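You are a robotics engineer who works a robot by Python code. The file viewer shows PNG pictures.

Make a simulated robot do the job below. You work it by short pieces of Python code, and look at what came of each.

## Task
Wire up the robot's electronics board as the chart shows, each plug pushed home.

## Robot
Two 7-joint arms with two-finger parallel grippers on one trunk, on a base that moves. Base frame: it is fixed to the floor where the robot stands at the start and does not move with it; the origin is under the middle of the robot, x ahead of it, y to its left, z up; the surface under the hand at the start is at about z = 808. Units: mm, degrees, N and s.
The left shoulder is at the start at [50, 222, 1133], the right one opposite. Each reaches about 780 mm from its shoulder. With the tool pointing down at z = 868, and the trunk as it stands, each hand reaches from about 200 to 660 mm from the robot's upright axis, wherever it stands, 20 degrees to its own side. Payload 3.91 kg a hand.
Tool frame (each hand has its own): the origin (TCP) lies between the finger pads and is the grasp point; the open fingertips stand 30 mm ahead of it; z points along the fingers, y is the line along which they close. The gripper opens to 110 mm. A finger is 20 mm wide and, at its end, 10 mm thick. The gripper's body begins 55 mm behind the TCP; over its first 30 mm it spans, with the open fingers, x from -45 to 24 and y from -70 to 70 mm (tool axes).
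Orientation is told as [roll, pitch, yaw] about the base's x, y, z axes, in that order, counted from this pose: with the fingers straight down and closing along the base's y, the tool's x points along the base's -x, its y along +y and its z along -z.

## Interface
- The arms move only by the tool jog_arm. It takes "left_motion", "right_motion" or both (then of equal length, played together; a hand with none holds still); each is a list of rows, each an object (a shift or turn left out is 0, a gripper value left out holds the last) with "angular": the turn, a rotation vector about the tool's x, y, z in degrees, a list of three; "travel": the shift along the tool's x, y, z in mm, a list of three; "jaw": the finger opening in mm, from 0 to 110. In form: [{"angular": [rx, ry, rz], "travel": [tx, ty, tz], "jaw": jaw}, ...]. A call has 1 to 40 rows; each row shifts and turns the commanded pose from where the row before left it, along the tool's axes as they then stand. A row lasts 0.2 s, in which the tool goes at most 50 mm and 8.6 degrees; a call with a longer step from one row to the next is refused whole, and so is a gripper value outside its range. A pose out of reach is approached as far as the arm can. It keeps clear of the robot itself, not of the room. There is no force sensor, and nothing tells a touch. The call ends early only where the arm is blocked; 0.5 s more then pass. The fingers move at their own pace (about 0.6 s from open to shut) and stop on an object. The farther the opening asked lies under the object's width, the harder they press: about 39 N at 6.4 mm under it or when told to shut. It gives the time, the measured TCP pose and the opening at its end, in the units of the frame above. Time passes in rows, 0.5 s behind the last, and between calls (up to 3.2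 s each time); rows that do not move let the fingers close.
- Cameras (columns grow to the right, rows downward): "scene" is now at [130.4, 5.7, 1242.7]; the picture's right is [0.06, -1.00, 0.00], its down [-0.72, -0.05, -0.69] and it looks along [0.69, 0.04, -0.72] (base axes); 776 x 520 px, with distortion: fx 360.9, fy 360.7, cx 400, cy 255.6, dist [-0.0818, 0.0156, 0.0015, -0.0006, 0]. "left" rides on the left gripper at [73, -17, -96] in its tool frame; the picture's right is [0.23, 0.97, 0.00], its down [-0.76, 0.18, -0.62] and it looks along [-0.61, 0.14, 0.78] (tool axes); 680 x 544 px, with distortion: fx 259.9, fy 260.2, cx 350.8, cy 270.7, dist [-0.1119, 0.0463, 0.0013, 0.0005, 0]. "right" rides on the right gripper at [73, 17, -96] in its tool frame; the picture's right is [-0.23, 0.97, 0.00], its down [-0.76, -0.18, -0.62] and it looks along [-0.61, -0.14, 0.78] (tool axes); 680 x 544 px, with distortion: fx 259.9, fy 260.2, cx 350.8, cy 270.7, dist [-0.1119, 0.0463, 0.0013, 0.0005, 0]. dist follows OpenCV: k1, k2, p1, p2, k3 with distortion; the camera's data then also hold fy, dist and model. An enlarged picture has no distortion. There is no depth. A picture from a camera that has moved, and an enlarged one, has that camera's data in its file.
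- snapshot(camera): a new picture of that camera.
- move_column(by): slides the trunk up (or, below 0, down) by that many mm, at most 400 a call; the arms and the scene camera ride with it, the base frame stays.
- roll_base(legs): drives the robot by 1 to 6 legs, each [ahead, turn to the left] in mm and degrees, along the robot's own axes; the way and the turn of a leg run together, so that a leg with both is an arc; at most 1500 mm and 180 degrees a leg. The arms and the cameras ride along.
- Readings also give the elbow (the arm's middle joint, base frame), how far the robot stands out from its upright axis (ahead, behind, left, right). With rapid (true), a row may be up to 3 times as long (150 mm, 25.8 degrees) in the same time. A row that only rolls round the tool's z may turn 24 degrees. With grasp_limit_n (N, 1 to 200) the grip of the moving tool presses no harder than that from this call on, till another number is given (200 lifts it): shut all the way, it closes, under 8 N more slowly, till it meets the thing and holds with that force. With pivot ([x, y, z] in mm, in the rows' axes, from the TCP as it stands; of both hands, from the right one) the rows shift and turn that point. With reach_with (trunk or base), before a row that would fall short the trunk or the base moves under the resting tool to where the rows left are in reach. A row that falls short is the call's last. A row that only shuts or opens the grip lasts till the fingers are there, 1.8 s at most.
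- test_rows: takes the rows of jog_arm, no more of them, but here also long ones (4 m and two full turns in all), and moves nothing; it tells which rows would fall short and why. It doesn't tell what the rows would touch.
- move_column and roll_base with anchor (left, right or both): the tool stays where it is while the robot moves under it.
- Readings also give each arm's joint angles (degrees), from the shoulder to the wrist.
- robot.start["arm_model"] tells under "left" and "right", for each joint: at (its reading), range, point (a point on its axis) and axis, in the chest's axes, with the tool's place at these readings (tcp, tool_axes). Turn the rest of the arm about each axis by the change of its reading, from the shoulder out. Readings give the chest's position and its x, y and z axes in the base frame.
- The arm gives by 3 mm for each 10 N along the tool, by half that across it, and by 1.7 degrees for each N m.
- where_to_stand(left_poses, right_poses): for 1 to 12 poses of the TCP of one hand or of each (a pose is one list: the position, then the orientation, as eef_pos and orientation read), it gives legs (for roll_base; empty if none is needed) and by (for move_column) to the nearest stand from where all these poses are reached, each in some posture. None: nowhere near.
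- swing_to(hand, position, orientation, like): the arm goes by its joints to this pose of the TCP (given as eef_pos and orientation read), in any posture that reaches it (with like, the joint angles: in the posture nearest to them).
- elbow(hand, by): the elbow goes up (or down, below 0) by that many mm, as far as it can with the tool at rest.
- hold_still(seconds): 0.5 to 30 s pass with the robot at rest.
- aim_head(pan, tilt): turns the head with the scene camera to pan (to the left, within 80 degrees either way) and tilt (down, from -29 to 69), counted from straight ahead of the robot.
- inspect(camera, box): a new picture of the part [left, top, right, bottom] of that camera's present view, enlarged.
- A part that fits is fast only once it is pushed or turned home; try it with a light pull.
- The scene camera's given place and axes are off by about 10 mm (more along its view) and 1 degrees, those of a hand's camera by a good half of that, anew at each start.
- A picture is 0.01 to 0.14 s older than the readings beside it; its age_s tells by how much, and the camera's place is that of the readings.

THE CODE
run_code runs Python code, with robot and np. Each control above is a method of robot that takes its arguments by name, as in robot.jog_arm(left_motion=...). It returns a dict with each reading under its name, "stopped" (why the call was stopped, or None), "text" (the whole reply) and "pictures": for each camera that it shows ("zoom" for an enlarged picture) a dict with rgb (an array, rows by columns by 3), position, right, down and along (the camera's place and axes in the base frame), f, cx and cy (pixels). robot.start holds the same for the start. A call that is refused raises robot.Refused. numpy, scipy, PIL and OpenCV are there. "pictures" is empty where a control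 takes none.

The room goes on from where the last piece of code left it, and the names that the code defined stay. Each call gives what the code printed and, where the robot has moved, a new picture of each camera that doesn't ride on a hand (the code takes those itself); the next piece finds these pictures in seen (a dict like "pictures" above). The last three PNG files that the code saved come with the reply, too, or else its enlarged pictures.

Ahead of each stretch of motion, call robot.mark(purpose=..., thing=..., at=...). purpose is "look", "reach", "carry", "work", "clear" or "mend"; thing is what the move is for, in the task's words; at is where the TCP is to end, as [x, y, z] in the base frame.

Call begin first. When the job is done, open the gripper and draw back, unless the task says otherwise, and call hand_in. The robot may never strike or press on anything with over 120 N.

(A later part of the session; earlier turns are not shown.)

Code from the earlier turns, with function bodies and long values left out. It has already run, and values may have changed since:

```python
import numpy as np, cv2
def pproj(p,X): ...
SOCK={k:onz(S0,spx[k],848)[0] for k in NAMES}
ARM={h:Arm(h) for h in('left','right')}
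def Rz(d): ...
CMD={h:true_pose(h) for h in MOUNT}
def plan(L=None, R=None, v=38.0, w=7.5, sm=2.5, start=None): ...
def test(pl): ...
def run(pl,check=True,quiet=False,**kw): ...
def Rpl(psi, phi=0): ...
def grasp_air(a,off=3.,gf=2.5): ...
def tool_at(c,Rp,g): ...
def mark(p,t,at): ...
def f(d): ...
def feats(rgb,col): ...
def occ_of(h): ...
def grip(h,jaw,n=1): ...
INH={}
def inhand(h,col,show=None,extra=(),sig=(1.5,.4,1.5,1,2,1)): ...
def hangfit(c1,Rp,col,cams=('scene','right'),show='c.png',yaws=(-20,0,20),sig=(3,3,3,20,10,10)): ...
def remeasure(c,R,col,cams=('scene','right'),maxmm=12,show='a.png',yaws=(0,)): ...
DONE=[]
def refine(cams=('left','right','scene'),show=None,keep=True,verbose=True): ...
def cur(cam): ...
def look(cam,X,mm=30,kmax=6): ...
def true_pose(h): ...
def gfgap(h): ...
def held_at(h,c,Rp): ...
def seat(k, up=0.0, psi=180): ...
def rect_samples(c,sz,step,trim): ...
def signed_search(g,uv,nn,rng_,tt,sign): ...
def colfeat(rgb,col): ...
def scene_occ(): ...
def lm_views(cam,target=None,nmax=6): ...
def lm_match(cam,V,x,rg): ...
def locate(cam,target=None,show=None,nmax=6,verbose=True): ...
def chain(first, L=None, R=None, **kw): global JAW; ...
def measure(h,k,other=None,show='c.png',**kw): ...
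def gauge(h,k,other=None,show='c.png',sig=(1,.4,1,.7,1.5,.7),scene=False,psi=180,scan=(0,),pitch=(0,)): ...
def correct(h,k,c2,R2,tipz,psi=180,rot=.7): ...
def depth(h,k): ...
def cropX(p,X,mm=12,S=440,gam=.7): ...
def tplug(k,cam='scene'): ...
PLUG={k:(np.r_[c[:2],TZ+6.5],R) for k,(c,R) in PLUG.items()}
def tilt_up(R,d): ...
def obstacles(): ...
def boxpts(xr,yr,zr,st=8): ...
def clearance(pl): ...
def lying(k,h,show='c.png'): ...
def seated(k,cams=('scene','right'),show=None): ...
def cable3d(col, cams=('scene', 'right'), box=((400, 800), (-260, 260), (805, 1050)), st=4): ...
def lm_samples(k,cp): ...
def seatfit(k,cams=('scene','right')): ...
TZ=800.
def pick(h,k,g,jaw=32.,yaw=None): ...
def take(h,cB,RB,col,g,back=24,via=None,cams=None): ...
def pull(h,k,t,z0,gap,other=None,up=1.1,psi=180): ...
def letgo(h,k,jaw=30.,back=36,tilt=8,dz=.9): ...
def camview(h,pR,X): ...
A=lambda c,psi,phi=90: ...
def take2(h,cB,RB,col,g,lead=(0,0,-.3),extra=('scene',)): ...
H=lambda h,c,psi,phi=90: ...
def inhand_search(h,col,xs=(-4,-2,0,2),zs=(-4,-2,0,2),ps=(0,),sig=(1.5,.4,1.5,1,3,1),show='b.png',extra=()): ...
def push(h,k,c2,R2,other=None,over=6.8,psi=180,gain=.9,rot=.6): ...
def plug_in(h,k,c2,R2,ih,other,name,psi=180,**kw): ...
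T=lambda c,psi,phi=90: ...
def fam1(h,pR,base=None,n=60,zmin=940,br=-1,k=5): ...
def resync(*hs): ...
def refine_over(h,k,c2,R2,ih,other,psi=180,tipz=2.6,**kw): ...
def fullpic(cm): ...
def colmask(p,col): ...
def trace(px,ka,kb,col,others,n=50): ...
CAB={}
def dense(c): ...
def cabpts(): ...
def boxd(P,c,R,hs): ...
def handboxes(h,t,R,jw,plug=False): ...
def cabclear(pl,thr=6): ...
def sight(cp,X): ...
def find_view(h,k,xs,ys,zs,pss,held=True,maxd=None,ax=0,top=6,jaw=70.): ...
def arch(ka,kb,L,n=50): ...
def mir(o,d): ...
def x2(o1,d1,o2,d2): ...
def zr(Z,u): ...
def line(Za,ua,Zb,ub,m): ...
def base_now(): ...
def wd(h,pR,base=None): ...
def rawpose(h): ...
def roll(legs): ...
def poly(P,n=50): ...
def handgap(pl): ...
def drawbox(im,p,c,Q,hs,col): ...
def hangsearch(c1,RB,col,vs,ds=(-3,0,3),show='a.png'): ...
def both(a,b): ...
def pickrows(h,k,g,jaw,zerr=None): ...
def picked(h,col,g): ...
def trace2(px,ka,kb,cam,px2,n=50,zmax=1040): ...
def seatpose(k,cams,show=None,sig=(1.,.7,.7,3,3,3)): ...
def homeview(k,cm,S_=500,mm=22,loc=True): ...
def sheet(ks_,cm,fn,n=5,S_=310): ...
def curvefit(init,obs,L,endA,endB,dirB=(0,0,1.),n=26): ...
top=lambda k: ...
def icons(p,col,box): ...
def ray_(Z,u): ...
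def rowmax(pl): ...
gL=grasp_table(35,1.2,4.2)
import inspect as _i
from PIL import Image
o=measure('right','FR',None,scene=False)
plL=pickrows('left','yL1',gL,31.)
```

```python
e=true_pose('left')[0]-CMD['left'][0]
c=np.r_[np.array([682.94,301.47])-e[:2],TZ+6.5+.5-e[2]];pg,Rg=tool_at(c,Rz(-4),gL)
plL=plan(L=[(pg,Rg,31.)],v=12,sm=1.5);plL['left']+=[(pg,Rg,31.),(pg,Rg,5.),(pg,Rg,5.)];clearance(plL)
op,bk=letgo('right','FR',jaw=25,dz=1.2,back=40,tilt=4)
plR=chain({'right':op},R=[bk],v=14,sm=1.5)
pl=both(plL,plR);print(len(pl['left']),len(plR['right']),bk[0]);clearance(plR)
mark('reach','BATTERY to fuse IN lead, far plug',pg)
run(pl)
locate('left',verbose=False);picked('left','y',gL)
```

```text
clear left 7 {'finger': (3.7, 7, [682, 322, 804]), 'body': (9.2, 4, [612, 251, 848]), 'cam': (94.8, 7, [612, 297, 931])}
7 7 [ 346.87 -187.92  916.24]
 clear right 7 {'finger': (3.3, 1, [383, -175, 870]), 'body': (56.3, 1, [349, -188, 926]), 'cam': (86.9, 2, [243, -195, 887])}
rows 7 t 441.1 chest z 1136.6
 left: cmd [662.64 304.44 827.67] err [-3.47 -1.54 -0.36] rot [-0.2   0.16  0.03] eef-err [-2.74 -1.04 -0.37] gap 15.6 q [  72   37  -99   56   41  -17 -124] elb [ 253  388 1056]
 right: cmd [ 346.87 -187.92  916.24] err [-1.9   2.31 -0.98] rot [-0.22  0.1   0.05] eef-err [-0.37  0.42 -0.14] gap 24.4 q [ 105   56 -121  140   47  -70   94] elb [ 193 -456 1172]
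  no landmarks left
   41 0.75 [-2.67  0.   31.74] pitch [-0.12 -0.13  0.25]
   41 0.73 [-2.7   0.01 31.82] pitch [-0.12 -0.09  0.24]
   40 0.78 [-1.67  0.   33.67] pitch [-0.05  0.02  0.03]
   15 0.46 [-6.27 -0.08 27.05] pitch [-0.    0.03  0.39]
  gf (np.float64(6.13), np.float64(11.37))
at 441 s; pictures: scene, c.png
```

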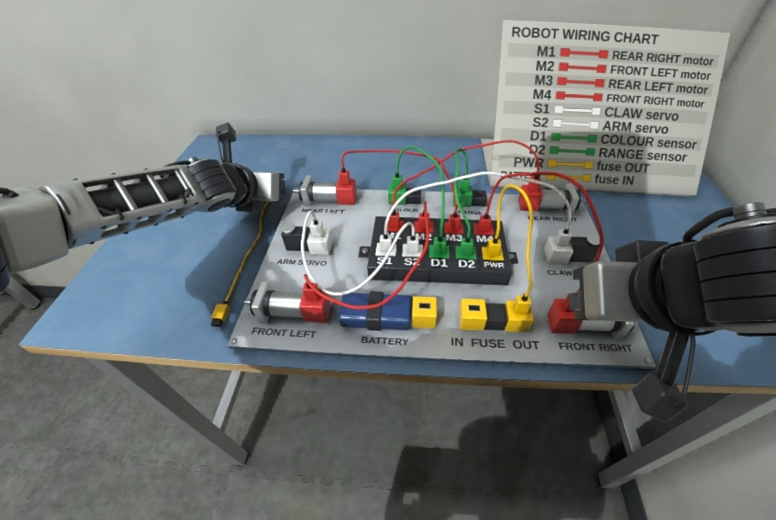

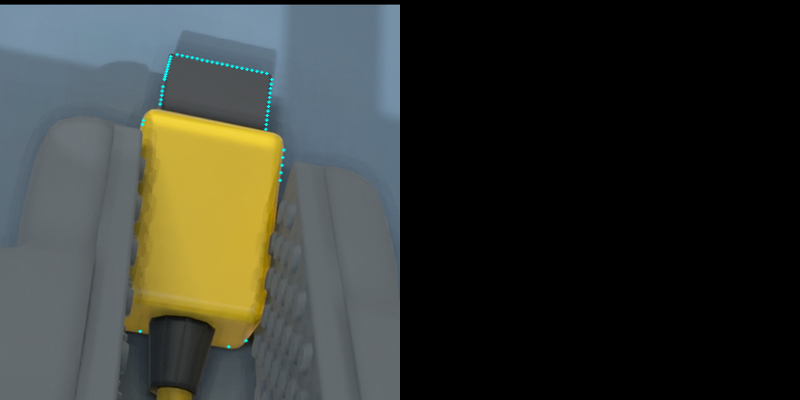

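```python
Image.fromarray(robot.snapshot(camera='right')['pictures']['right']['rgb']).save('a.png')
z=robot.inspect(camera='scene',box=[460,120,700,360]);Image.fromarray(z['pictures']['zoom']['rgb']).save('b.png')
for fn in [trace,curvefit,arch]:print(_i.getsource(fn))
print(CAB['M4'],CAB['M2'],CAB['S2'],CAB['PWR'])
```

```text
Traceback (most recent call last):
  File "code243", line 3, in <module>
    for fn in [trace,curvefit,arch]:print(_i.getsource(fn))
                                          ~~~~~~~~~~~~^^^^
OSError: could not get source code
at 441 s; pictures: a.png, b.png
```

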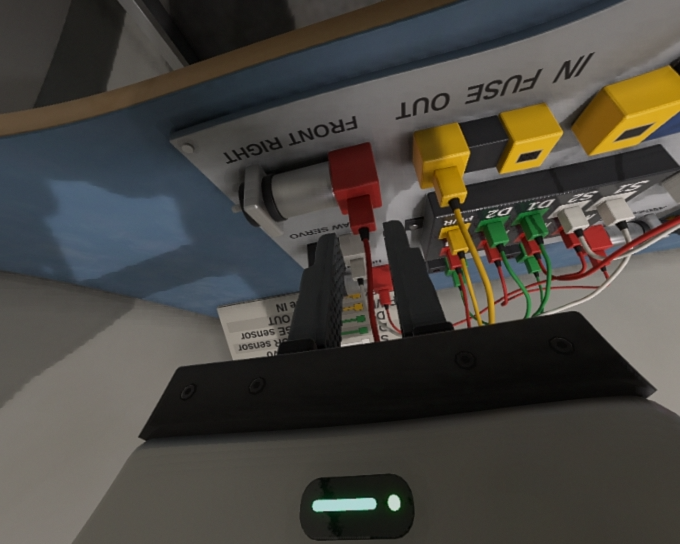

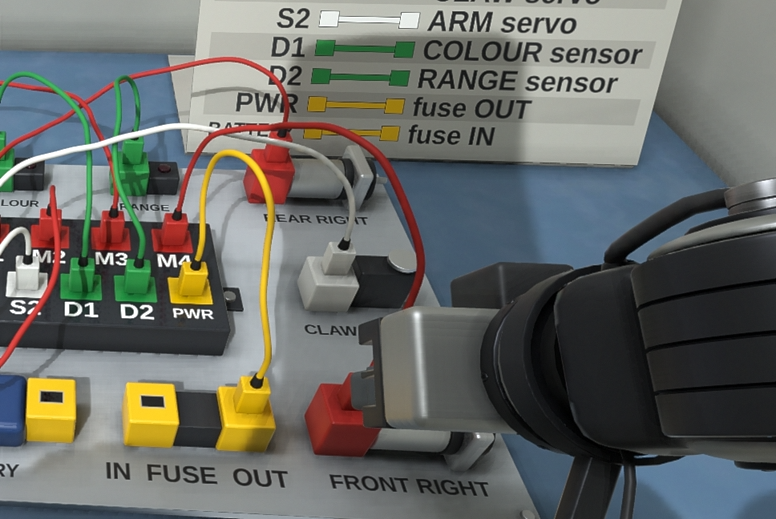

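```python
import inspect
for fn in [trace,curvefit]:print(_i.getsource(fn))
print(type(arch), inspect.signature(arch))
print(SOCK['M4'],SOCK['FR'],SOCK['BAT'],SOCK['FIN']);print(CAB['M4'].round(),CAB['M2'].round(),CAB['S2'].round(),CAB['PWR'].round(),sep='\n')
print(base_now())
```

```text
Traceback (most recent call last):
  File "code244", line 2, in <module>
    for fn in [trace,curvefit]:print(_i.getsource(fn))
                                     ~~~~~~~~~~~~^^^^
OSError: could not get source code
at 441 s; pictures: none, as the robot has not moved
```

```python
print(SOCK['M4'],SOCK['FR'],SOCK['BAT'],SOCK['FIN']);print(CAB['M4'].round(),CAB['M2'].round(),CAB['S2'].round(),CAB['PWR'].round(),sep='\n')
print(base_now())
```

```text
[540.54 -90.24 838.45] [ 385.85 -186.38  846.42] [385.62   1.44 838.46] [385.7  -63.51 838.46]
[[ 537.  -91.  871.]
 [ 539.  -93.  878.]
 [ 540.  -95.  885.]
 [ 542.  -98.  892.]
 [ 543. -101.  898.]
 [ 543. -104.  905.]
 [ 542. -108.  911.]
 [ 541. -113.  917.]
 [ 539. -117.  922.]
 [ 537. -122.  927.]
 [ 533. -128.  931.]
 [ 530. -134.  934.]
 [ 526. -140.  935.]
 [ 522. -146.  936.]
 [ 519. -153.  935.]
 [ 516. -160.  934.]
 [ 514. -167.  933.]
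 [ 513. -174.  931.]
 [ 512. -181.  929.]
 [ 510. -188.  927.]
 [ 507. -194.  926.]
 [ 504. -201.  925.]
 [ 501. -208.  924.]
 [ 497. -214.  923.]
 [ 493. -220.  922.]
 [ 488. -226.  922.]
 [ 483. -231.  920.]
 [ 478. -236.  918.]
 [ 473. -241.  915.]
 [ 468. -244.  912.]
 [ 462. -247.  908.]
 [ 457. -249.  903.]
 [ 451. -251.  899.]
 [ 445. -252.  894.]
 [ 440. -253.  889.]
 [ 434. -254.  884.]
 [ 428. -255.  880.]
 [ 423. -257.  876.]
 [ 417. -258.  871.]
 [ 411. -258.  866.]
 [ 406. -258.  861.]
 [ 400. -257.  856.]
 [ 394. -256.  852.]
 [ 389. -254.  848.]
 [ 382. -252.  844.]
 [ 376. -250.  841.]
 [ 369. -247.  839.]
 [ 363. -244.  837.]
 [ 356. -242.  836.]
 [ 353. -243.  831.]]
[[540.   6. 876.]
 [538.   6. 883.]
 [534.   6. 890.]
 [530.   6. 895.]
 [525.   6. 900.]
 [519.   6. 903.]
 [512.   7. 906.]
 [505.   7. 909.]
 [498.   7. 911.]
 [491.   7. 913.]
 [484.   7. 915.]
 [477.   6. 916.]
 [470.   6. 917.]
 [463.   6. 917.]
 [456.   6. 917.]
 [448.   7. 917.]
 [441.   8. 916.]
 [434.   9. 914.]
 [428.  10. 911.]
 [422.  12. 909.]
 [415.  14. 906.]
 [409.  16. 903.]
 [403.  19. 901.]
 [396.  21. 899.]
 [390.  24. 897.]
 [384.  28. 895.]
 [378.  31. 893.]
 [373.  35. 891.]
 [367.  40. 890.]
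 [362.  44. 889.]
 [356.  49. 889.]
 [351.  55. 889.]
 [347.  61. 889.]
 [344.  67. 889.]
 [342.  74. 890.]
 [341.  81. 891.]
 [341.  88. 892.]
 [342.  95. 894.]
 [344. 102. 896.]
 [346. 108. 898.]
 [349. 115. 900.]
 [352. 121. 901.]
 [356. 127. 903.]
 [360. 133. 903.]
 [366. 138. 903.]
 [372. 143. 902.]
 [376. 146. 900.]
 [380. 148. 895.]
 [383. 149. 888.]
 [385. 149. 880.]]
[[484.  23. 876.]
 [478.  27. 883.]
 [471.  31. 891.]
 [462.  35. 900.]
 [454.  38. 907.]
 [445.  42. 908.]
 [437.  45. 908.]
 [431.  48. 908.]
 [425.  51. 908.]
 [420.  54. 908.]
 [415.  57. 908.]
 [411.  60. 908.]
 [407.  63. 908.]
 [405.  67. 908.]
 [402.  70. 908.]
 [399.  73. 908.]
 [397.  76. 908.]
 [395.  80. 908.]
 [394.  83. 908.]
 [392.  87. 908.]
 [391.  91. 908.]
 [390.  95. 908.]
 [390. 100. 908.]
 [390. 105. 906.]
 [391. 110. 903.]
 [392. 115. 900.]
 [394. 121. 897.]
 [396. 127. 895.]
 [399. 132. 892.]
 [403. 138. 889.]
 [407. 143. 888.]
 [411. 148. 887.]
 [415. 153. 887.]
 [420. 157. 887.]
 [425. 160. 887.]
 [431. 164. 887.]
 [437. 166. 887.]
 [444. 169. 887.]
 [450. 171. 887.]
 [457. 173. 887.]
 [464. 175. 887.]
 [471. 177. 887.]
 [478. 178. 887.]
 [485. 179. 887.]
 [492. 179. 887.]
 [499. 178. 887.]
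 [506. 176. 886.]
 [511. 175. 883.]
 [514. 173. 879.]
 [514. 172. 874.]]
[[ 487.  -98.  871.]
 [ 487.  -99.  876.]
 [ 488.  -99.  881.]
 [ 489.  -99.  887.]
 [ 491.  -98.  892.]
 [ 493.  -98.  897.]
 [ 494.  -97.  902.]
 [ 496.  -96.  907.]
 [ 498.  -96.  912.]
 [ 500.  -95.  917.]
 [ 501.  -95.  923.]
 [ 501.  -95.  928.]
 [ 501.  -95.  934.]
 [ 500.  -95.  939.]
 [ 499.  -96.  944.]
 [ 497.  -96.  949.]
 [ 494.  -98.  954.]
 [ 491.  -99.  958.]
 [ 487. -100.  962.]
 [ 483. -102.  965.]
 [ 478. -103.  967.]
 [ 473. -105.  969.]
 [ 469. -107.  970.]
 [ 464. -109.  971.]
 [ 458. -111.  971.]
 [ 453. -113.  971.]
 [ 448. -114.  970.]
 [ 443. -115.  968.]
 [ 438. -116.  965.]
 [ 434. -116.  962.]
 [ 429. -116.  959.]
 [ 425. -116.  956.]
 [ 421. -115.  952.]
 [ 417. -115.  948.]
 [ 414. -115.  944.]
 [ 410. -114.  940.]
 [ 407. -114.  936.]
 [ 404. -115.  931.]
 [ 401. -115.  927.]
 [ 398. -116.  922.]
 [ 395. -117.  917.]
 [ 392. -118.  913.]
 [ 390. -119.  908.]
 [ 388. -120.  903.]
 [ 386. -121.  898.]
 [ 384. -121.  893.]
 [ 384. -122.  887.]
 [ 384. -123.  882.]
 [ 384. -123.  877.]
 [ 385. -123.  871.]]
(-35.6, -0.8, -0.022918310582923086, 1136.6)
at 441 s; pictures: none, as the robot has not moved
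```

```python
locate('scene',verbose=False);locate('right',verbose=False)
ps=fullpic('scene');prr=fullpic('right')
Image.fromarray(ps['rgb']).resize((1552,1040),Image.LANCZOS).crop((700,200,1400,760)).save('a.png')
CAB['M4']=arch('M4','FR',335)
print(pproj(ps,CAB['M4'][::5]).round(), CAB['M4'][:,2].max())
for c in ([370,60,1160],[400,60,1160],[370,100,1160]):
    for ch in (1136,1220):
        print(c,ch);fam1('left',H('left',c,97,92),base=(-35.6,-.8,0,ch),zmin=900)
print(ARM['left'].__dict__.keys())
print([ (j['range']) for j in robot.start['arm_model']['left']['joints']] if 'joints' in robot.start['arm_model']['left'] else robot.start['arm_model']['left'])
```

```text
[[488. 213.]
 [494. 194.]
 [505. 178.]
 [520. 168.]
 [539. 165.]
 [559. 173.]
 [576. 191.]
 [589. 217.]
 [593. 247.]
 [590. 275.]] 997.4978530698457
[370, 60, 1160] 1136
    l m3 [  77   23  -27  104   96 -112   -6] elb [ 323  332 1089]
    l m7 [  79   27  -31  104   99 -108   -7] elb [ 318  349 1101]
    l m21 [ 89  37 -47 104 108 -94 -10] elb [ 296  391 1144]
    l m31 [100  44 -64 104 117 -84 -14] elb [ 273  414 1186]
    l m3 [ 152   37 -133  104  161  -57  -47] elb [ 176  391 1347]
[370, 60, 1160] 1220
    l m3 [  59   22  -23  113   86 -112  -12] elb [ 299  328 1094]
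    l m4 [  60   23  -23  113   86 -111  -12] elb [ 299  330 1096]
    l m11 [  63   29  -30  113   91 -104  -11] elb [ 294  359 1117]
    l m22 [ 71  38 -41 113  98 -93 -12] elb [ 284  395 1154]
    l m27 [ 133   47 -119  113  137  -51  -35] elb [ 217  426 1360]
[400, 60, 1160] 1136
    l m3 [  78   22  -28   97   92 -112  -12] elb [ 327  324 1094]
    l m7 [  80   25  -32   97   96 -108  -13] elb [ 322  340 1105]
    l m11 [  82   29  -37   97   99 -104  -13] elb [ 317  354 1116]
    l m18 [ 88  34 -46  97 105 -97 -15] elb [ 306  376 1140]
    l m3 [ 148   35 -132   97  161  -59  -49] elb [ 196  380 1343]
[400, 60, 1160] 1220
    l m3 [  61   20  -23  105   83 -112  -17] elb [ 305  319 1100]
    l m4 [  62   21  -24  105   83 -111  -17] elb [ 305  324 1103]
    l m18 [ 69  33 -38 105  94 -97 -17] elb [ 295  374 1144]
    l m30 [ 80  41 -54 105 103 -85 -19] elb [ 283  406 1191]
    l m36 [ 117   47 -103  105  128  -59  -31] elb [ 245  426 1316]
[370, 100, 1160] 1136
    l m3 [  76   30  -25  104  100 -112  -10] elb [ 308  366 1090]
    l m13 [  82   39  -37  104  107 -102  -13] elb [ 289  400 1120]
    l m19 [ 88  44 -46 104 112 -96 -15] elb [ 275  418 1143]
    l m31 [122  53 -93 104 133 -74 -28] elb [ 216  447 1240]
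    l m3 [ 155   42 -137  104  161  -60  -51] elb [ 159  412 1339]
[370, 100, 1160] 1220
    l m15 [  64   39  -31  113   98 -100  -16] elb [ 271  402 1131]
    l m21 [ 69  45 -39 113 102 -94 -17] elb [ 262  422 1155]
    l m27 [ 75  49 -47 113 106 -88 -19] elb [ 253  437 1179]
    l m28 [ 76  50 -49 113 106 -87 -19] elb [ 251  439 1183]
    l m31 [ 92  56 -69 113 114 -76 -23] elb [ 234  457 1233]
dict_keys(['q0', 'lim', 'P', 'A', 't', 'R', 'K'])
{'at': [0.48, 120.39, 21.04, 124.0, 126.66, -88.88, 39.27], 'range': [[-66.0, 170.0], [-23.0, 147.0], [-147.0, 147.0], [2.0, 144.0], [-164.0, 164.0], [-115.0, 115.0], [-172.0, 172.0]], 'point': [[50.0, 157.8, 0.0], [50.0, 222.2, 0.0], [49.6, 299.3, 45.2], [67.3, 475.3, 156.9], [149.0, 429.3, 167.0], [300.6, 305.3, 163.2], [300.6, 305.3, 108.2]], 'axis': [[0.0, -1.0, 0.0], [1.0, 0.0, 0.0084], [0.0043, -0.8626, -0.5058], [0.3659, 0.4721, -0.802], [-0.774, 0.6329, 0.0195], [-0.6331, -0.7741, 0.0], [-0.0001, 0.0, 1.0]], 'slides': [False, False, False, False, False, False, False], 'tcp': [300.6, 305.3, -26.8], 'tool_axes': [[-1.0, 0.0, -0.0001], [0.0, 1.0, 0.0], [0.0001, 0.0, -1.0]]}
at 441 s; pictures: a.png
```

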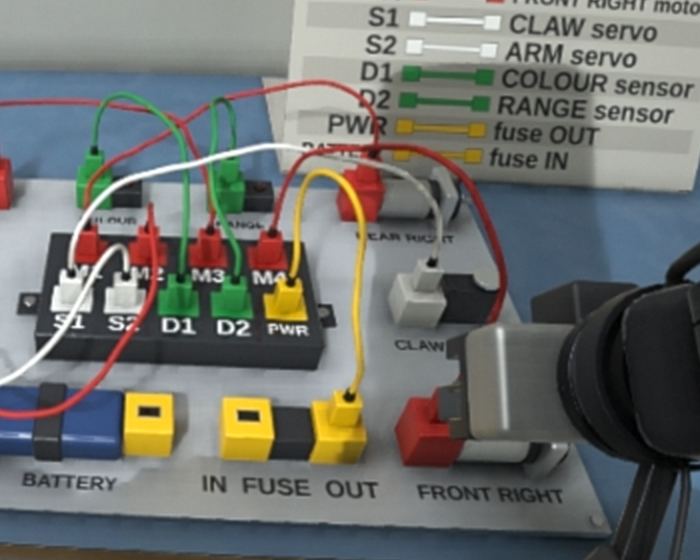

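```python
CAB['M4']=arch('M4','FR',325);s_=np.sin(np.linspace(0,np.pi,len(CAB['M4'])));CAB['M4']=CAB['M4']+np.outer(s_,[-8,-14,0])
ga2=grasp_air(35,4.,4.5)
Lw=[H('left',[672,304,845],-3,8),H('left',[590,318,925],18,48),H('left',[480,325,1010],58,82),H('left',[415,315,1090],85,92),H('left',[385,240,1165],95,92),H('left',[372,120,1168],97,92),H('left',[370,62,1162],97,92)]
Lw=[w+(5.,) for w in Lw]
def Rw(c,psi,phi=90,j=42.):return tool_at(c,Rpl(psi,phi),ga2)+(j,)
Rws=[Rw([352,-187,915],180,88,28.),Rw([338,-183,960],186,86,36.),Rw([335,-165,990],205,86),Rw([340,-130,1005],230,88),Rw([352,-90,1008],255,90),Rw([364,-58,1002],272,90),Rw([368,-46,998],277,90)]
pl=plan(Lw,Rws,v=[22,36,36,36,32,28,16],w=7.5,sm=3);print(len(pl['left']));clearance(pl);cabclear(pl,25);handgap(pl);test(pl)
print([round(wd('right',w)) for w in Rws],[round(wd('left',w)) for w in Lw])
y0=PLUG['yL0'][0];print([round(np.linalg.norm(t+R@INH['left'][0]-y0)) for t,R,_ in pl['left']])
```

```text
34
 clear left 34 {'finger': (7.1, 1, [679, 285, 807]), 'body': (11.5, 1, [611, 251, 852]), 'cam': (98.6, 1, [612, 297, 935])}
 clear right 34 {'finger': (23.4, 1, [369, -175, 899]), 'body': (100.9, 1, [328, -189, 966]), 'cam': (133.9, 1, [219, -195, 934])}
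 cables left 34 {}
 cables right 34 {('finger', 'M4'): (16.9, 1, [386, -188, 898])}
 hands 108 at row 34
[228, 217, 226, 256, 311, 359, 375] [525, 560, 558, 489, 440, 400, 394]
[311, 307, 301, 293, 284, 274, 265, 257, 250, 243, 236, 231, 227, 225, 226, 228, 235, 245, 258, 274, 292, 311, 332, 350, 363, 372, 380, 390, 399, 406, 412, 417, 421, 422]
at 441 s; pictures: scene
```

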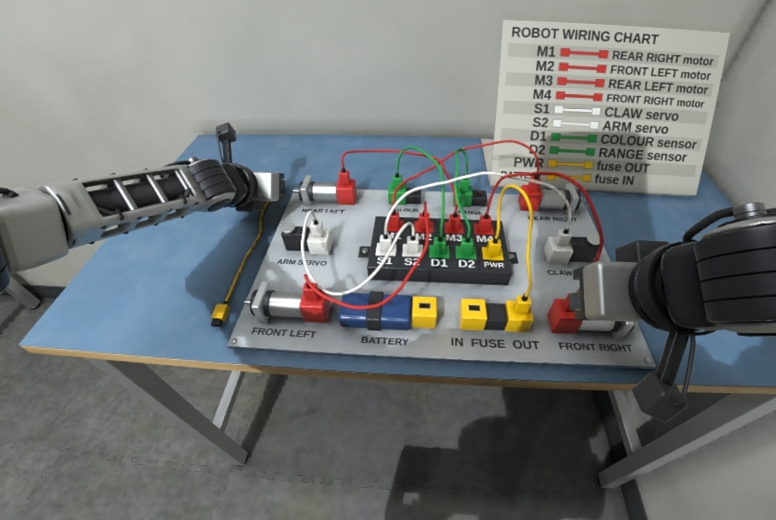

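```python
print(wd('right',CMD['right']))
for w in Rws:print(w[0].round());fam1('right',w,zmin=900,k=3)
```

```text
241.47474713390073
[ 340. -187.  938.]
[ 327. -184.  984.]
[ 325. -170. 1014.]
[ 332. -139. 1028.]
    r m4 [  41   34  -19  136   69 -111   15] elb [ 231 -381  960]
    r m8 [ 53  51 -35 136  78 -92  20] elb [ 218 -445 1031]
    r m5 [-20 142  22 136 116 -19  10] elb [ 151 -398 1355]
[ 349. -103. 1031.]
    r m5 [  44   26  -20  124   77 -110   -9] elb [ 252 -347  956]
    r m20 [ 63  49 -47 124  91 -83  -6] elb [ 241 -436 1054]
    r m14 [ 135   49 -133  124  125  -37  -23] elb [ 205 -437 1274]
[ 364.  -71. 1025.]
    r m4 [  49   20  -25  112   80 -111  -26] elb [ 273 -318  964]
    r m18 [ 57  32 -38 112  89 -97 -24] elb [ 274 -371 1008]
    r m30 [ 119   44 -117  112  130  -48  -42] elb [ 251 -417 1239]
[ 370.  -59. 1021.]
    r m4 [  50   19  -27  108   80 -111  -31] elb [ 280 -308  967]
    r m27 [ 66  36 -51 108  96 -88 -30] elb [ 283 -385 1045]
    r m28 [ 120   40 -119  108  136  -49  -50] elb [ 263 -399 1247]
at 441 s; pictures: none, as the robot has not moved
```

```python
def TW(p,psi,tl,j):return np.array(p,float),Rpl(psi,55+tl)@ga2[1],j
Rws=[TW([344,-187,928],181,26,28.),TW([336,-184,960],188,18,36.),TW([335,-168,997],208,17,42.),TW([340,-135,1022],236,24,42.),TW([353,-98,1030],258,32,42.),TW([365,-71,1026],272,35,42.),TW([370,-59,1021],277,35,42.)]
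pl=plan(Lw,Rws,v=[22,36,36,36,32,28,16],w=7.5,sm=3);print(len(pl['left']));clearance(pl);cabclear(pl,30);handgap(pl);print(test(pl))
print([round(wd('right',w)) for w in Rws])
```

```text
34
 clear left 34 {'finger': (7.1, 1, [679, 285, 807]), 'body': (11.5, 1, [611, 251, 852]), 'cam': (98.6, 1, [612, 297, 935])}
 clear right 34 {'finger': (22.5, 1, [369, -175, 897]), 'body': (99.8, 1, [329, -189, 965]), 'cam': (134.4, 1, [220, -195, 934])}
 cables left 34 {}
 cables right 34 {('finger', 'M4'): (16.8, 1, [386, -188, 896])}
 hands 108 at row 34
every row is in reach
[252, 265, 276, 290, 323, 360, 375]
at 441 s; pictures: scene
```

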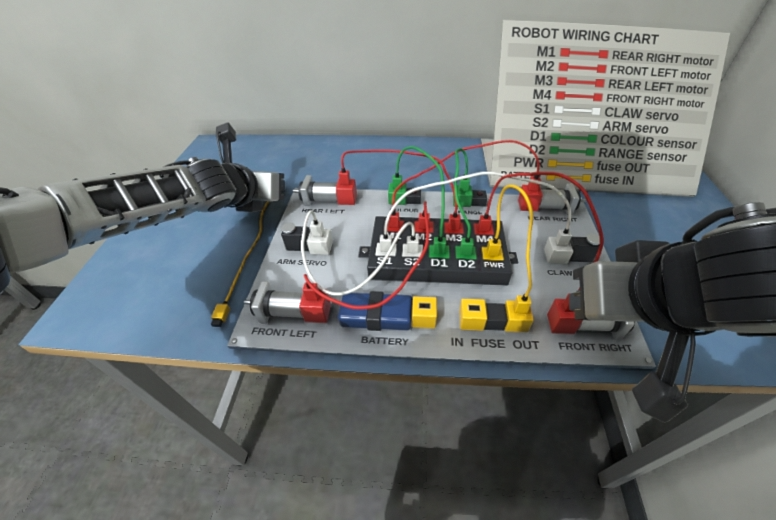

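```python
Lw=[H('left',[672,305,845],-3,8),H('left',[588,322,925],18,48),H('left',[472,338,1010],58,82),H('left',[412,335,1092],85,92),H('left',[385,255,1168],95,92),H('left',[372,120,1168],97,92),H('left',[370,62,1162],97,92)]
Lw=[w+(5.,) for w in Lw]
pl=plan(Lw,Rws,v=[22,36,36,36,32,28,16],w=7.5,sm=3);print(test(pl))
mark('carry','BATTERY to fuse IN lead',Lw[-1][0])
run(pl);
```

```text
every row is in reach
rows 34 t 448.4 chest z 1136.6
 left: cmd [ 367.34   83.12 1185.69] err [-0.11 -2.52  0.52] rot [-0.04  0.31  0.33] eef-err [-0.74 -1.62  0.21] gap 15.6 q [121  47 -90 103 131 -72 -23] elb [ 206  424 1246]
 right: cmd [ 370.  -59. 1021.] err [-2.28  1.98 -0.37] rot [-0.14  0.44 -0.21] eef-err [-1.3  0.2 -0.6] gap 41.7 q [102  44 -97 108 120 -60 -39] elb [ 237 -416 1181]
at 448 s; pictures: scene
```

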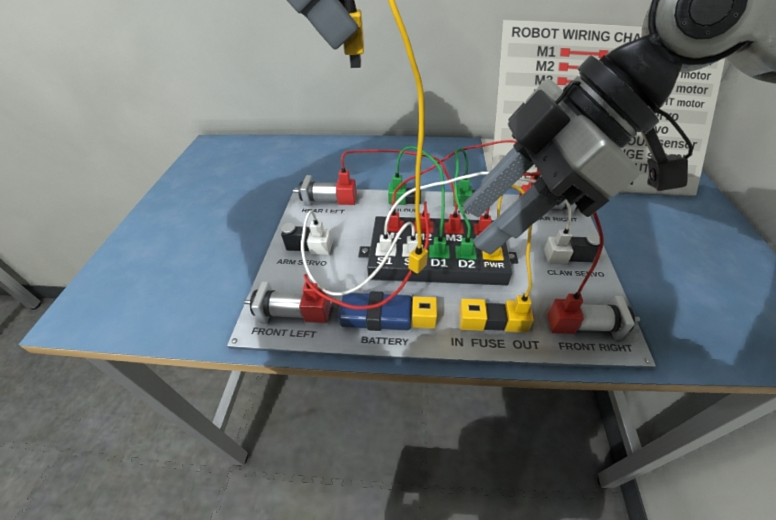

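```python
for cm in('scene','right','left'):locate(cm,verbose=True)
Image.fromarray(robot.snapshot(camera='right')['pictures']['right']['rgb']).save('b.png')
cB,RB=remeasure(np.array([378.,8,946]),Rpl(277,90),'y',('scene','right'),maxmm=28,show='a.png',yaws=(-40,-20,0,20,40))
ih,i=inhand('left','y','c.png',extra=('scene',),sig=(2,1,2,1,3,1));print(ih[0],INH['left'][0],i['inl'],i['n'],i['sd'])
```

```text
scene ['BAT', 'FIN', 'FL', 'FOUT', 'FR', 'S2', 'D1', 'S1', 'D2', 'PWR', 'M2', 'M1'] [-0.41  0.08  0.14 -0.07 -0.04  0.04] inl 0.82 sd [0.34 0.47 0.34]
  right ['FIN', 'D2', 'BAT', 'D1', 'M3', 'S2'] [ 0.63 -1.21 -0.01 -0.04 -0.06  0.12] inl 0.83 sd [0.25 0.23 0.24]
  left ['S2', 'D1', 'FIN', 'M2', 'D2', 'M3'] [-0.42 -0.12 -0.03 -0.15  0.01 -0.02] inl 0.81 sd [0.65 0.59 0.47]
 blob [363.19  15.14 947.04] [0.07 0.07] [0.67, 0.82]
 plug [363.32  12.18 949.78] nose [ 0.04  0.03 -1.  ] top-face yaw -126.6 inl 0.77 sd [0.05 0.04 0.04 0.5  0.18 0.18]
[-1.9  -0.56 30.01] [-2.67  0.   31.74] 0.81 170 [0.04 0.04 0.04 0.24 0.15 0.14]
at 449 s; pictures: b.png, a.png, c.png
```

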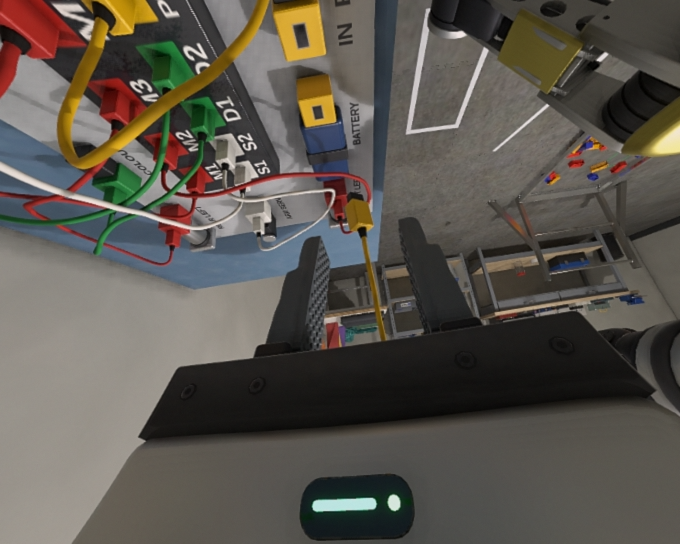

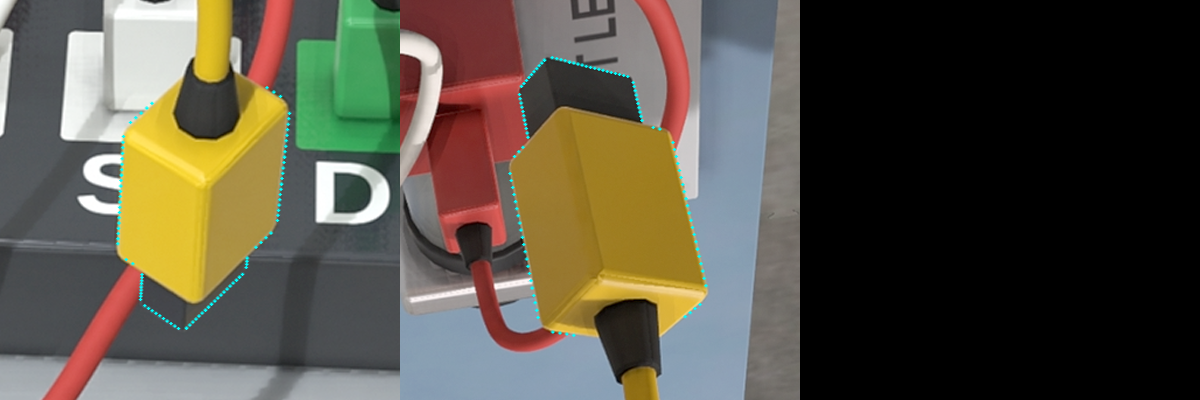

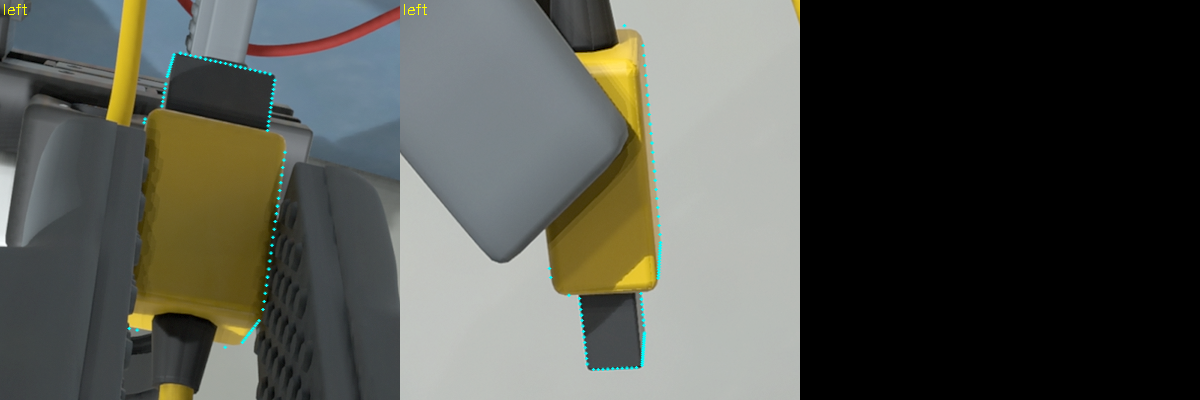

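```python
INH['left']=ih;print(gfgap('left'))
pg,Rg=tool_at(cB,RB,ga2);d=RB[:,2];print(pg,pg+d*24+[0,0,9.6],wd('right',(pg,Rg)))
mark('reach','BATTERY to fuse IN lead, free plug',pg)
via=[(np.array([350.,-45,1003]),Rpl(252,90)@ga2[1],42.)]
pl=plan(R=via+[(pg+d*24+[0,0,9.6],Rg,42.)],v=32,sm=2.5);cabclear(pl,30);print(test(pl))
P=np.array([cB+[0,0,z] for z in np.arange(-21,200,5.)]);print([round(min(boxd(P,*b[1:]).min() for b in handboxes('right',*w,False)),1) for w in pl['right']])
```

```text
(np.float64(4.94), np.float64(9.59))
[354.66   1.12 971.97] [340.36 -18.13 980.48] 300.3573914040455
 cables right 9 {}
every row is in reach
[np.float64(49.4), np.float64(47.6), np.float64(43.5), np.float64(39.4), np.float64(34.4), np.float64(28.8), np.float64(24.9), np.float64(24.1), np.float64(24.0)]
at 449 s; pictures: scene
```

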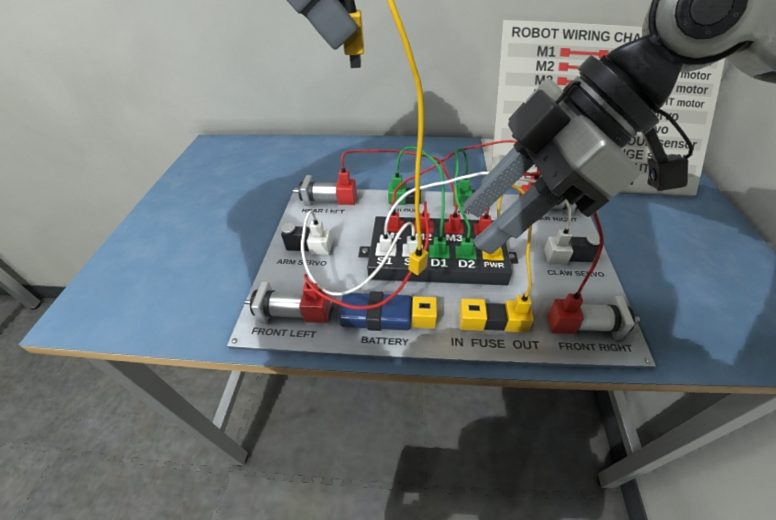

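```python
cB2,RB2=take('right',cB,RB,'y',ga2,back=24,via=via)
```

```text
clear right 9 {'finger': (114.3, 9, [364, -22, 952]), 'body': (144.2, 9, [360, -87, 1011]), 'cam': (143.8, 3, [357, -180, 1022])}
rows 9 t 450.9 chest z 1135.0
 right: cmd [340.36 -18.13 980.48] err [-2.31  1.19  0.15] rot [0.06 0.38 0.04] eef-err [-2.96  1.23  0.02] gap 41.7 q [ 110   37 -111  131   65  -47   53] elb [ 250 -386 1214]
 blob [361.93  12.36 949.11] [0.24 0.24] [0.77, 0.94]
 plug [361.65  12.17 949.33] nose [ 0.04  0.04 -1.  ] top-face yaw -126.4 inl 0.82 sd [0.07 0.02 0.06 0.28 0.35 0.12]
at 451 s; pictures: scene, a.png
```

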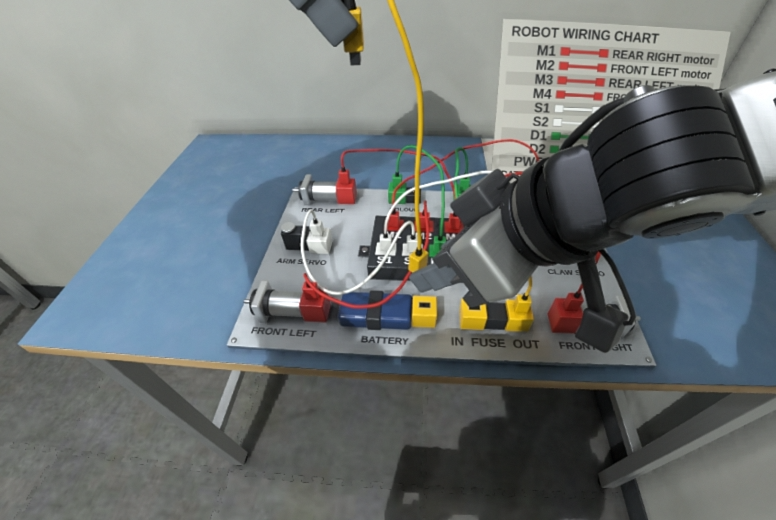

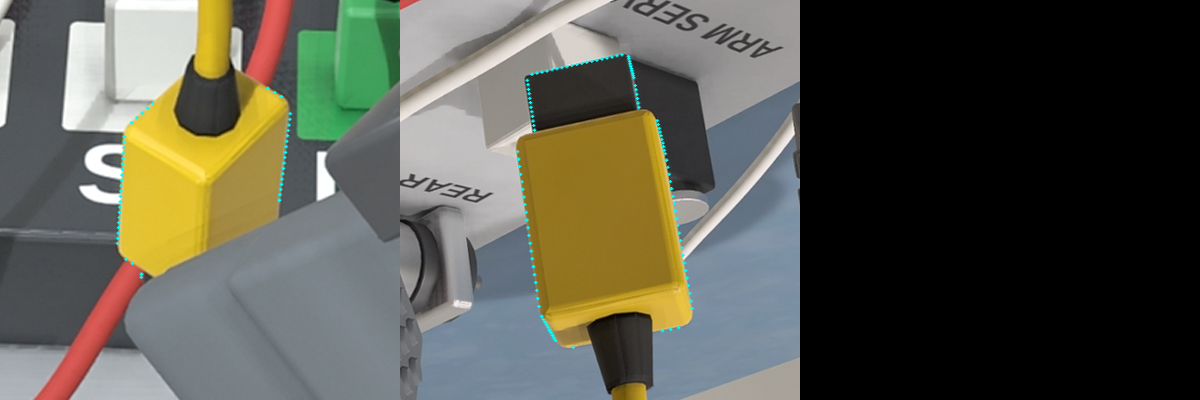

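```python
take2('right',cB2,RB2,'y',ga2)
```

```text
rows 7 t 452.7 chest z 1135.0
 right: cmd [355.27   0.41 971.26] err [-0.79  0.27 -0.33] rot [-0.08  0.24  0.01] eef-err [-0.67  0.39 -0.06] gap 15.6 q [ 107   33 -110  126   64  -46   53] elb [ 264 -370 1204]
  expected [ 3.33  1.09 25.47]
  in hand [ 2.92 -0.29 25.42] 0.64 gf (np.float64(4.16), np.float64(3.1))
at 453 s; pictures: scene, b.png
```

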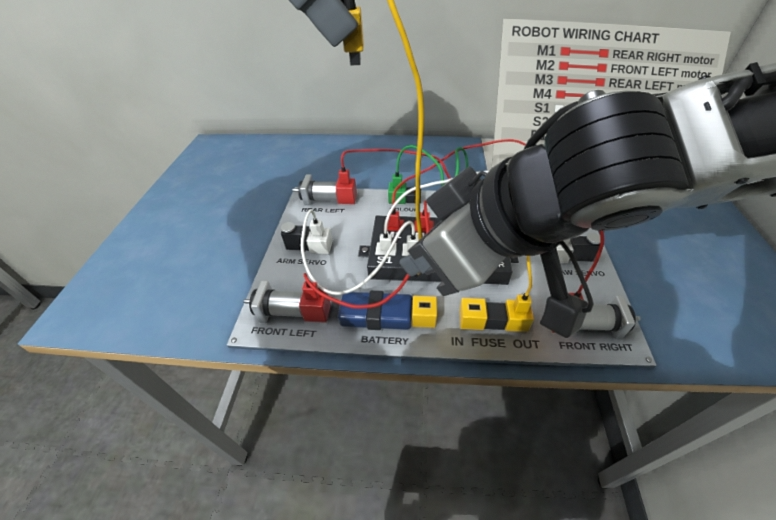

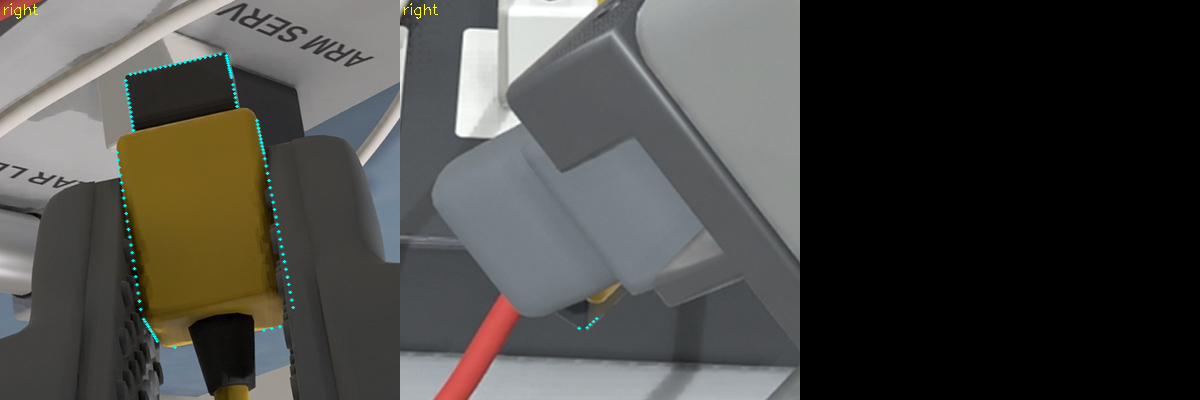

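```python
wF=held_at('right',*seat('FIN',12.8))+(5.,);wB=held_at('left',*seat('BAT',12.8))+(5.,)
print(wF[0],wd('right',wF),wB[0],wd('left',wB))
for nm,w,h in(('FIN',wF,'right'),('BAT',wB,'left')):
    print(nm,w[0]+w[1]@[-45,0,-55]);cabclear({h:[w,(w[0]-[0,0,13],w[1],25.)]},25);clearance({h:[w,(w[0]-[0,0,13],w[1],25.)]});fam1(h,w,k=3)
find_view('left','FIN',(335,350,365,380),(50,65,80,95),(925,940,955),(105,115,125,135,145),held=True,maxd=185,top=12)
```

```text
[373.28 -63.69 885.63] 307.0381977489799 [366.29   2.12 886.29] 337.87553285245696
FIN [377.87 -64.67 956.54]
 cables right 2 {('rail', 'PWR'): (24.0, 2, [396, -116, 920])}
 clear right 2 {'finger': (5.2, 2, [383, -76, 844]), 'body': (54.1, 2, [353, -122, 918]), 'cam': (80.5, 2, [246, -72, 881])}
    r m15 [  51   28  -72  125   24 -100   78] elb [ 265 -345  969]
    r m19 [ 76  30 -97 125  37 -89  97] elb [ 309 -355 1068]
    r m19 [ 103   21 -124  125   46  -71  118] elb [ 329 -313 1189]
BAT [369.91   3.12 957.25]
 cables left 2 {('finger', 'M2'): (7.2, 1, [380, 31, 893]), ('plug', 'M2'): (23.6, 1, [390, 24, 897]), ('rail', 'M2'): (22.7, 2, [344, 67, 889])}
 clear left 2 {'finger': (3.8, 2, [376, 24, 844]), 'body': (74.7, 2, [323, 59, 903]), 'cam': (78.9, 2, [251, 4, 879])}
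    l m8 [  48   14  -72  118   16 -107   78] elb [273 275 943]
    l m9 [  53   15  -76  118   20 -106   83] elb [286 281 962]
    l m26 [  84   15 -104  118   42  -89  109] elb [ 340  281 1098]
   ([365, 95, 925], 115, 16, 'elev 26 az -72 dist 312', array([293., 212.]))
   ([365, 95, 925], 125, 29, 'elev 26 az -67 dist 307', array([269., 202.]))
   ([350, 80, 925], 125, 42, 'elev 27 az -63 dist 300', array([288., 205.]))
   ([365, 95, 925], 135, 42, 'elev 27 az -63 dist 299', array([244., 189.]))
   ([365, 80, 925], 125, 35, 'elev 27 az -66 dist 295', array([276., 198.]))
   ([350, 65, 925], 125, 49, 'elev 28 az -62 dist 288', array([296., 201.]))
   ([365, 80, 925], 135, 49, 'elev 28 az -62 dist 288', array([253., 186.]))
   ([350, 95, 940], 125, 39, 'elev 28 az -65 dist 319', array([284., 197.]))
   ([365, 95, 940], 115, 22, 'elev 28 az -72 dist 319', array([295., 200.]))
   ([380, 95, 940], 115, 17, 'elev 28 az -75 dist 315', array([283., 195.]))
   ([365, 65, 925], 125, 42, 'elev 29 az -65 dist 282', array([284., 194.]))
   ([365, 95, 940], 125, 33, 'elev 29 az -67 dist 314', array([272., 190.]))
at 453 s; pictures: none, as the robot has not moved
```

```python
Lw=[H('left',[374,70,1105],101,91)+(5.,),H('left',[378,82,1015],113,88)+(5.,),H('left',[374,80,965],122,86)+(5.,),H('left',[372,78,945],125,86)+(5.,)]
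Rws=[H('right',[368,-18,948],220,90)+(5.,),H('right',[380,-54,925],194,90)+(5.,),H('right',[385.5,-63,892],181,90)+(5.,),wF]
pl=plan(Lw,Rws,v=[28,30,22,12],w=7,sm=2.5);clearance(pl);cabclear(pl,20);handgap(pl);print(test(pl))
print([round(np.linalg.norm(a[0]+a[1]@INH['left'][0]-b[0]-b[1]@INH['right'][0])) for a,b in zip(pl['left'],pl['right'])])
print(camview('left',Lw[-1],SOCK['FIN']+[0,0,5]))
```

```text
clear left 13 {'finger': (76.6, 13, [382, 97, 940]), 'body': (122.0, 13, [379, 154, 1002]), 'cam': (136.2, 13, [299, 188, 983])}
 clear right 13 {'finger': (18.2, 13, [383, -77, 857]), 'body': (64.6, 13, [346, -122, 926]), 'cam': (93.5, 13, [246, -72, 894])}
 cables left 13 {('plug', 'S2'): (17.9, 13, [394, 83, 908])}
 cables right 13 {}
 hands 69 at row 13
every row is in reach
[215, 203, 187, 175, 168, 164, 162, 162, 161, 162, 163, 164, 164]
('uv', array([274., 188.]), 'blocked', False, 'elev 33 az -68 dist 302', 'cam', array([ 289.,  171., 1007.]))
at 453 s; pictures: scene
```

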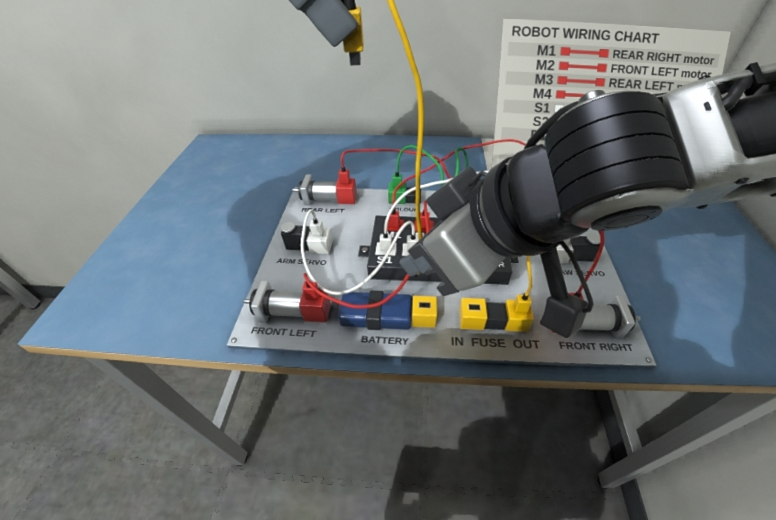

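```python
mark('carry','fuse IN plug',wF[0])
run(pl)
o=measure('right','FIN','left',scene=False,scan=(-1.5,0,1.5))
Image.fromarray(robot.snapshot(camera='left')['pictures']['left']['rgb']).save('a.png')
```

```text
rows 13 t 455.6 chest z 1136.1
 left: cmd [362.4   92.86 969.32] err [-2.69 -1.33 -0.15] rot [-0.19  0.13  0.05] eef-err [-3.1   0.34  0.98] gap 15.6 q [ 111   50 -115  128   82  -45   27] elb [ 209  440 1201]
 right: cmd [373.28 -63.69 885.63] err [-1.8   1.6   0.83] rot [-0.05  0.02 -0.15] eef-err [-0.28  0.19 -1.63] gap 15.6 q [  94   26 -114  125   43  -78  110] elb [ 287 -336 1142]
 FIN: tip-socket [-1.53  0.27  4.04] tilt [ 0.37 -0.09  0.57] gap under body 12.94 | moved in hand [-0.09  0.09  0.57] sd [0.06 0.08 0.17 0.38 0.54 0.26] inl 0.82 n 113
  in hand [ 3.33 -0.36 25.01] err [-0.93  0.27  0.08]
at 456 s; pictures: scene, c.png, a.png
```

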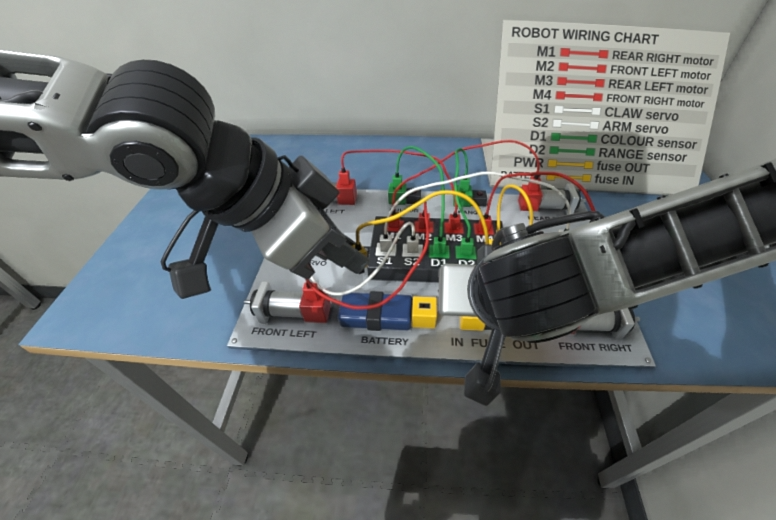

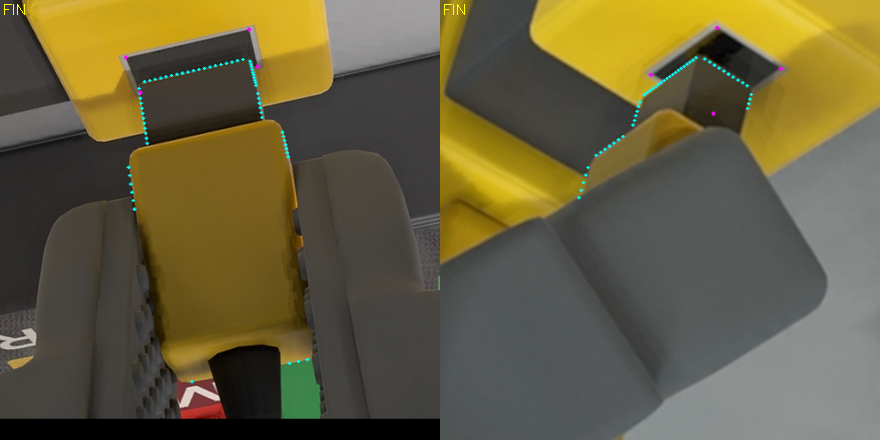

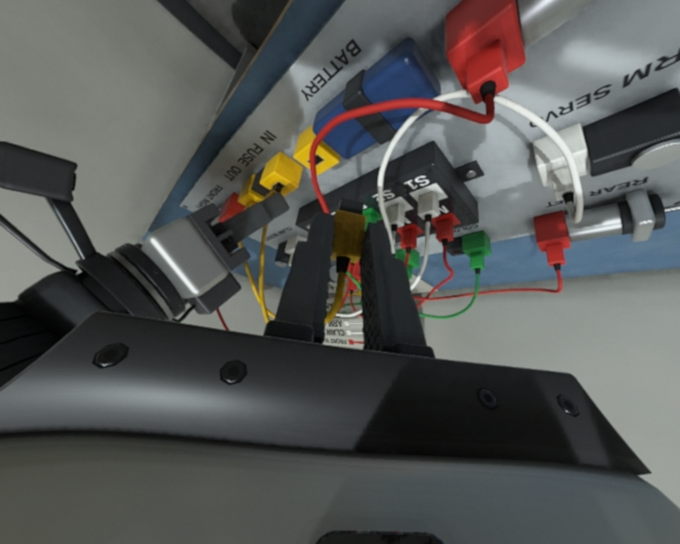

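```python
o=refine_over('right','FIN',*o,'left')
```

```text
FIN: tip-socket [0.4  0.27 2.31] tilt [0.18 0.17 0.54] gap under body 11.21 | moved in hand [ 0.02  0.03 -0.09] sd [0.05 0.08 0.17 0.39 0.55 0.26] inl 0.81 n 114
  in hand [ 3.27 -0.39 25.08] err [-0.57  0.53 -0.2 ]
at 457 s; pictures: scene, c.png
```

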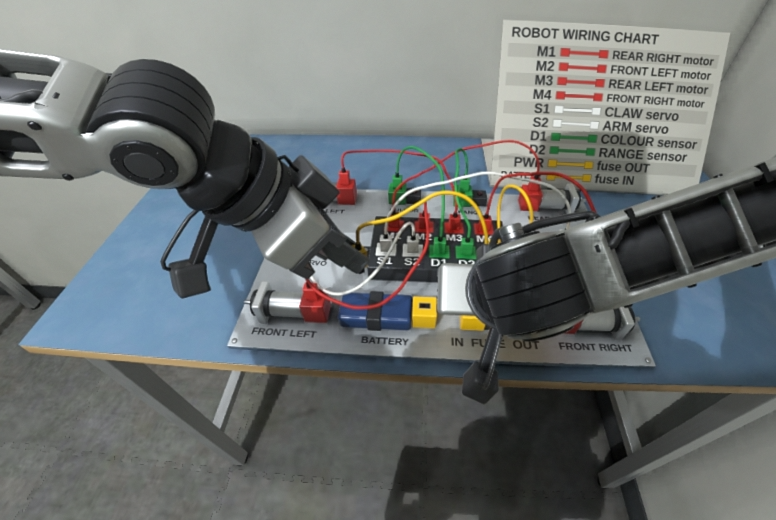

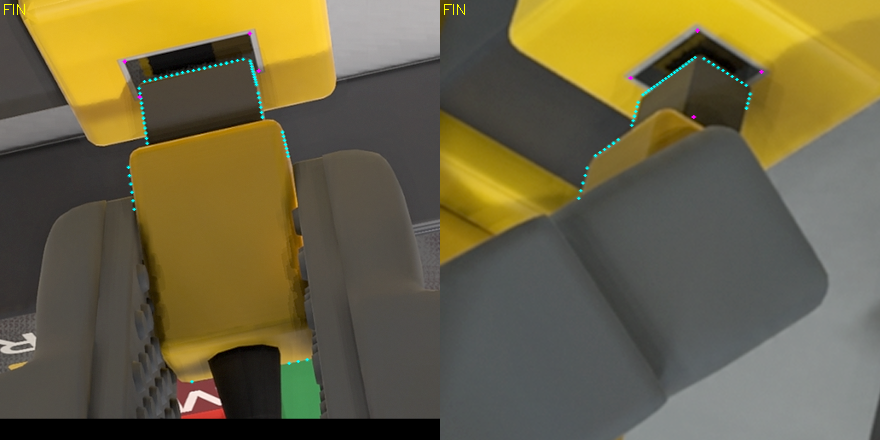

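```python
pr=plug_in('right','FIN',*o,'left','fuse IN plug')
```

```text
gf (np.float64(4.08), np.float64(2.61))
  entered [ 0.03  0.08 -3.68]
  pressed: tip [ 0.1   0.1  -9.31] gap -0.41 err [-1.76  0.59  6.77]
  pulled: tip [ 0.02  0.08 -9.31] gap -0.41 (was -0.41)
 FIN: tip-socket [-0.04  0.3  -9.27] tilt [-0.01  0.33 -0.13] gap under body -0.37 | moved in hand [-0.03 -0.3   0.  ] sd [0.13 0.11 0.3  0.63 1.45 0.55] inl 0.96 n 25
  in hand [ 3.25 -0.09 25.05] err [-0.48  0.5  -1.61]
  moved by pull 0.01
at 460 s; pictures: scene, c.png
```

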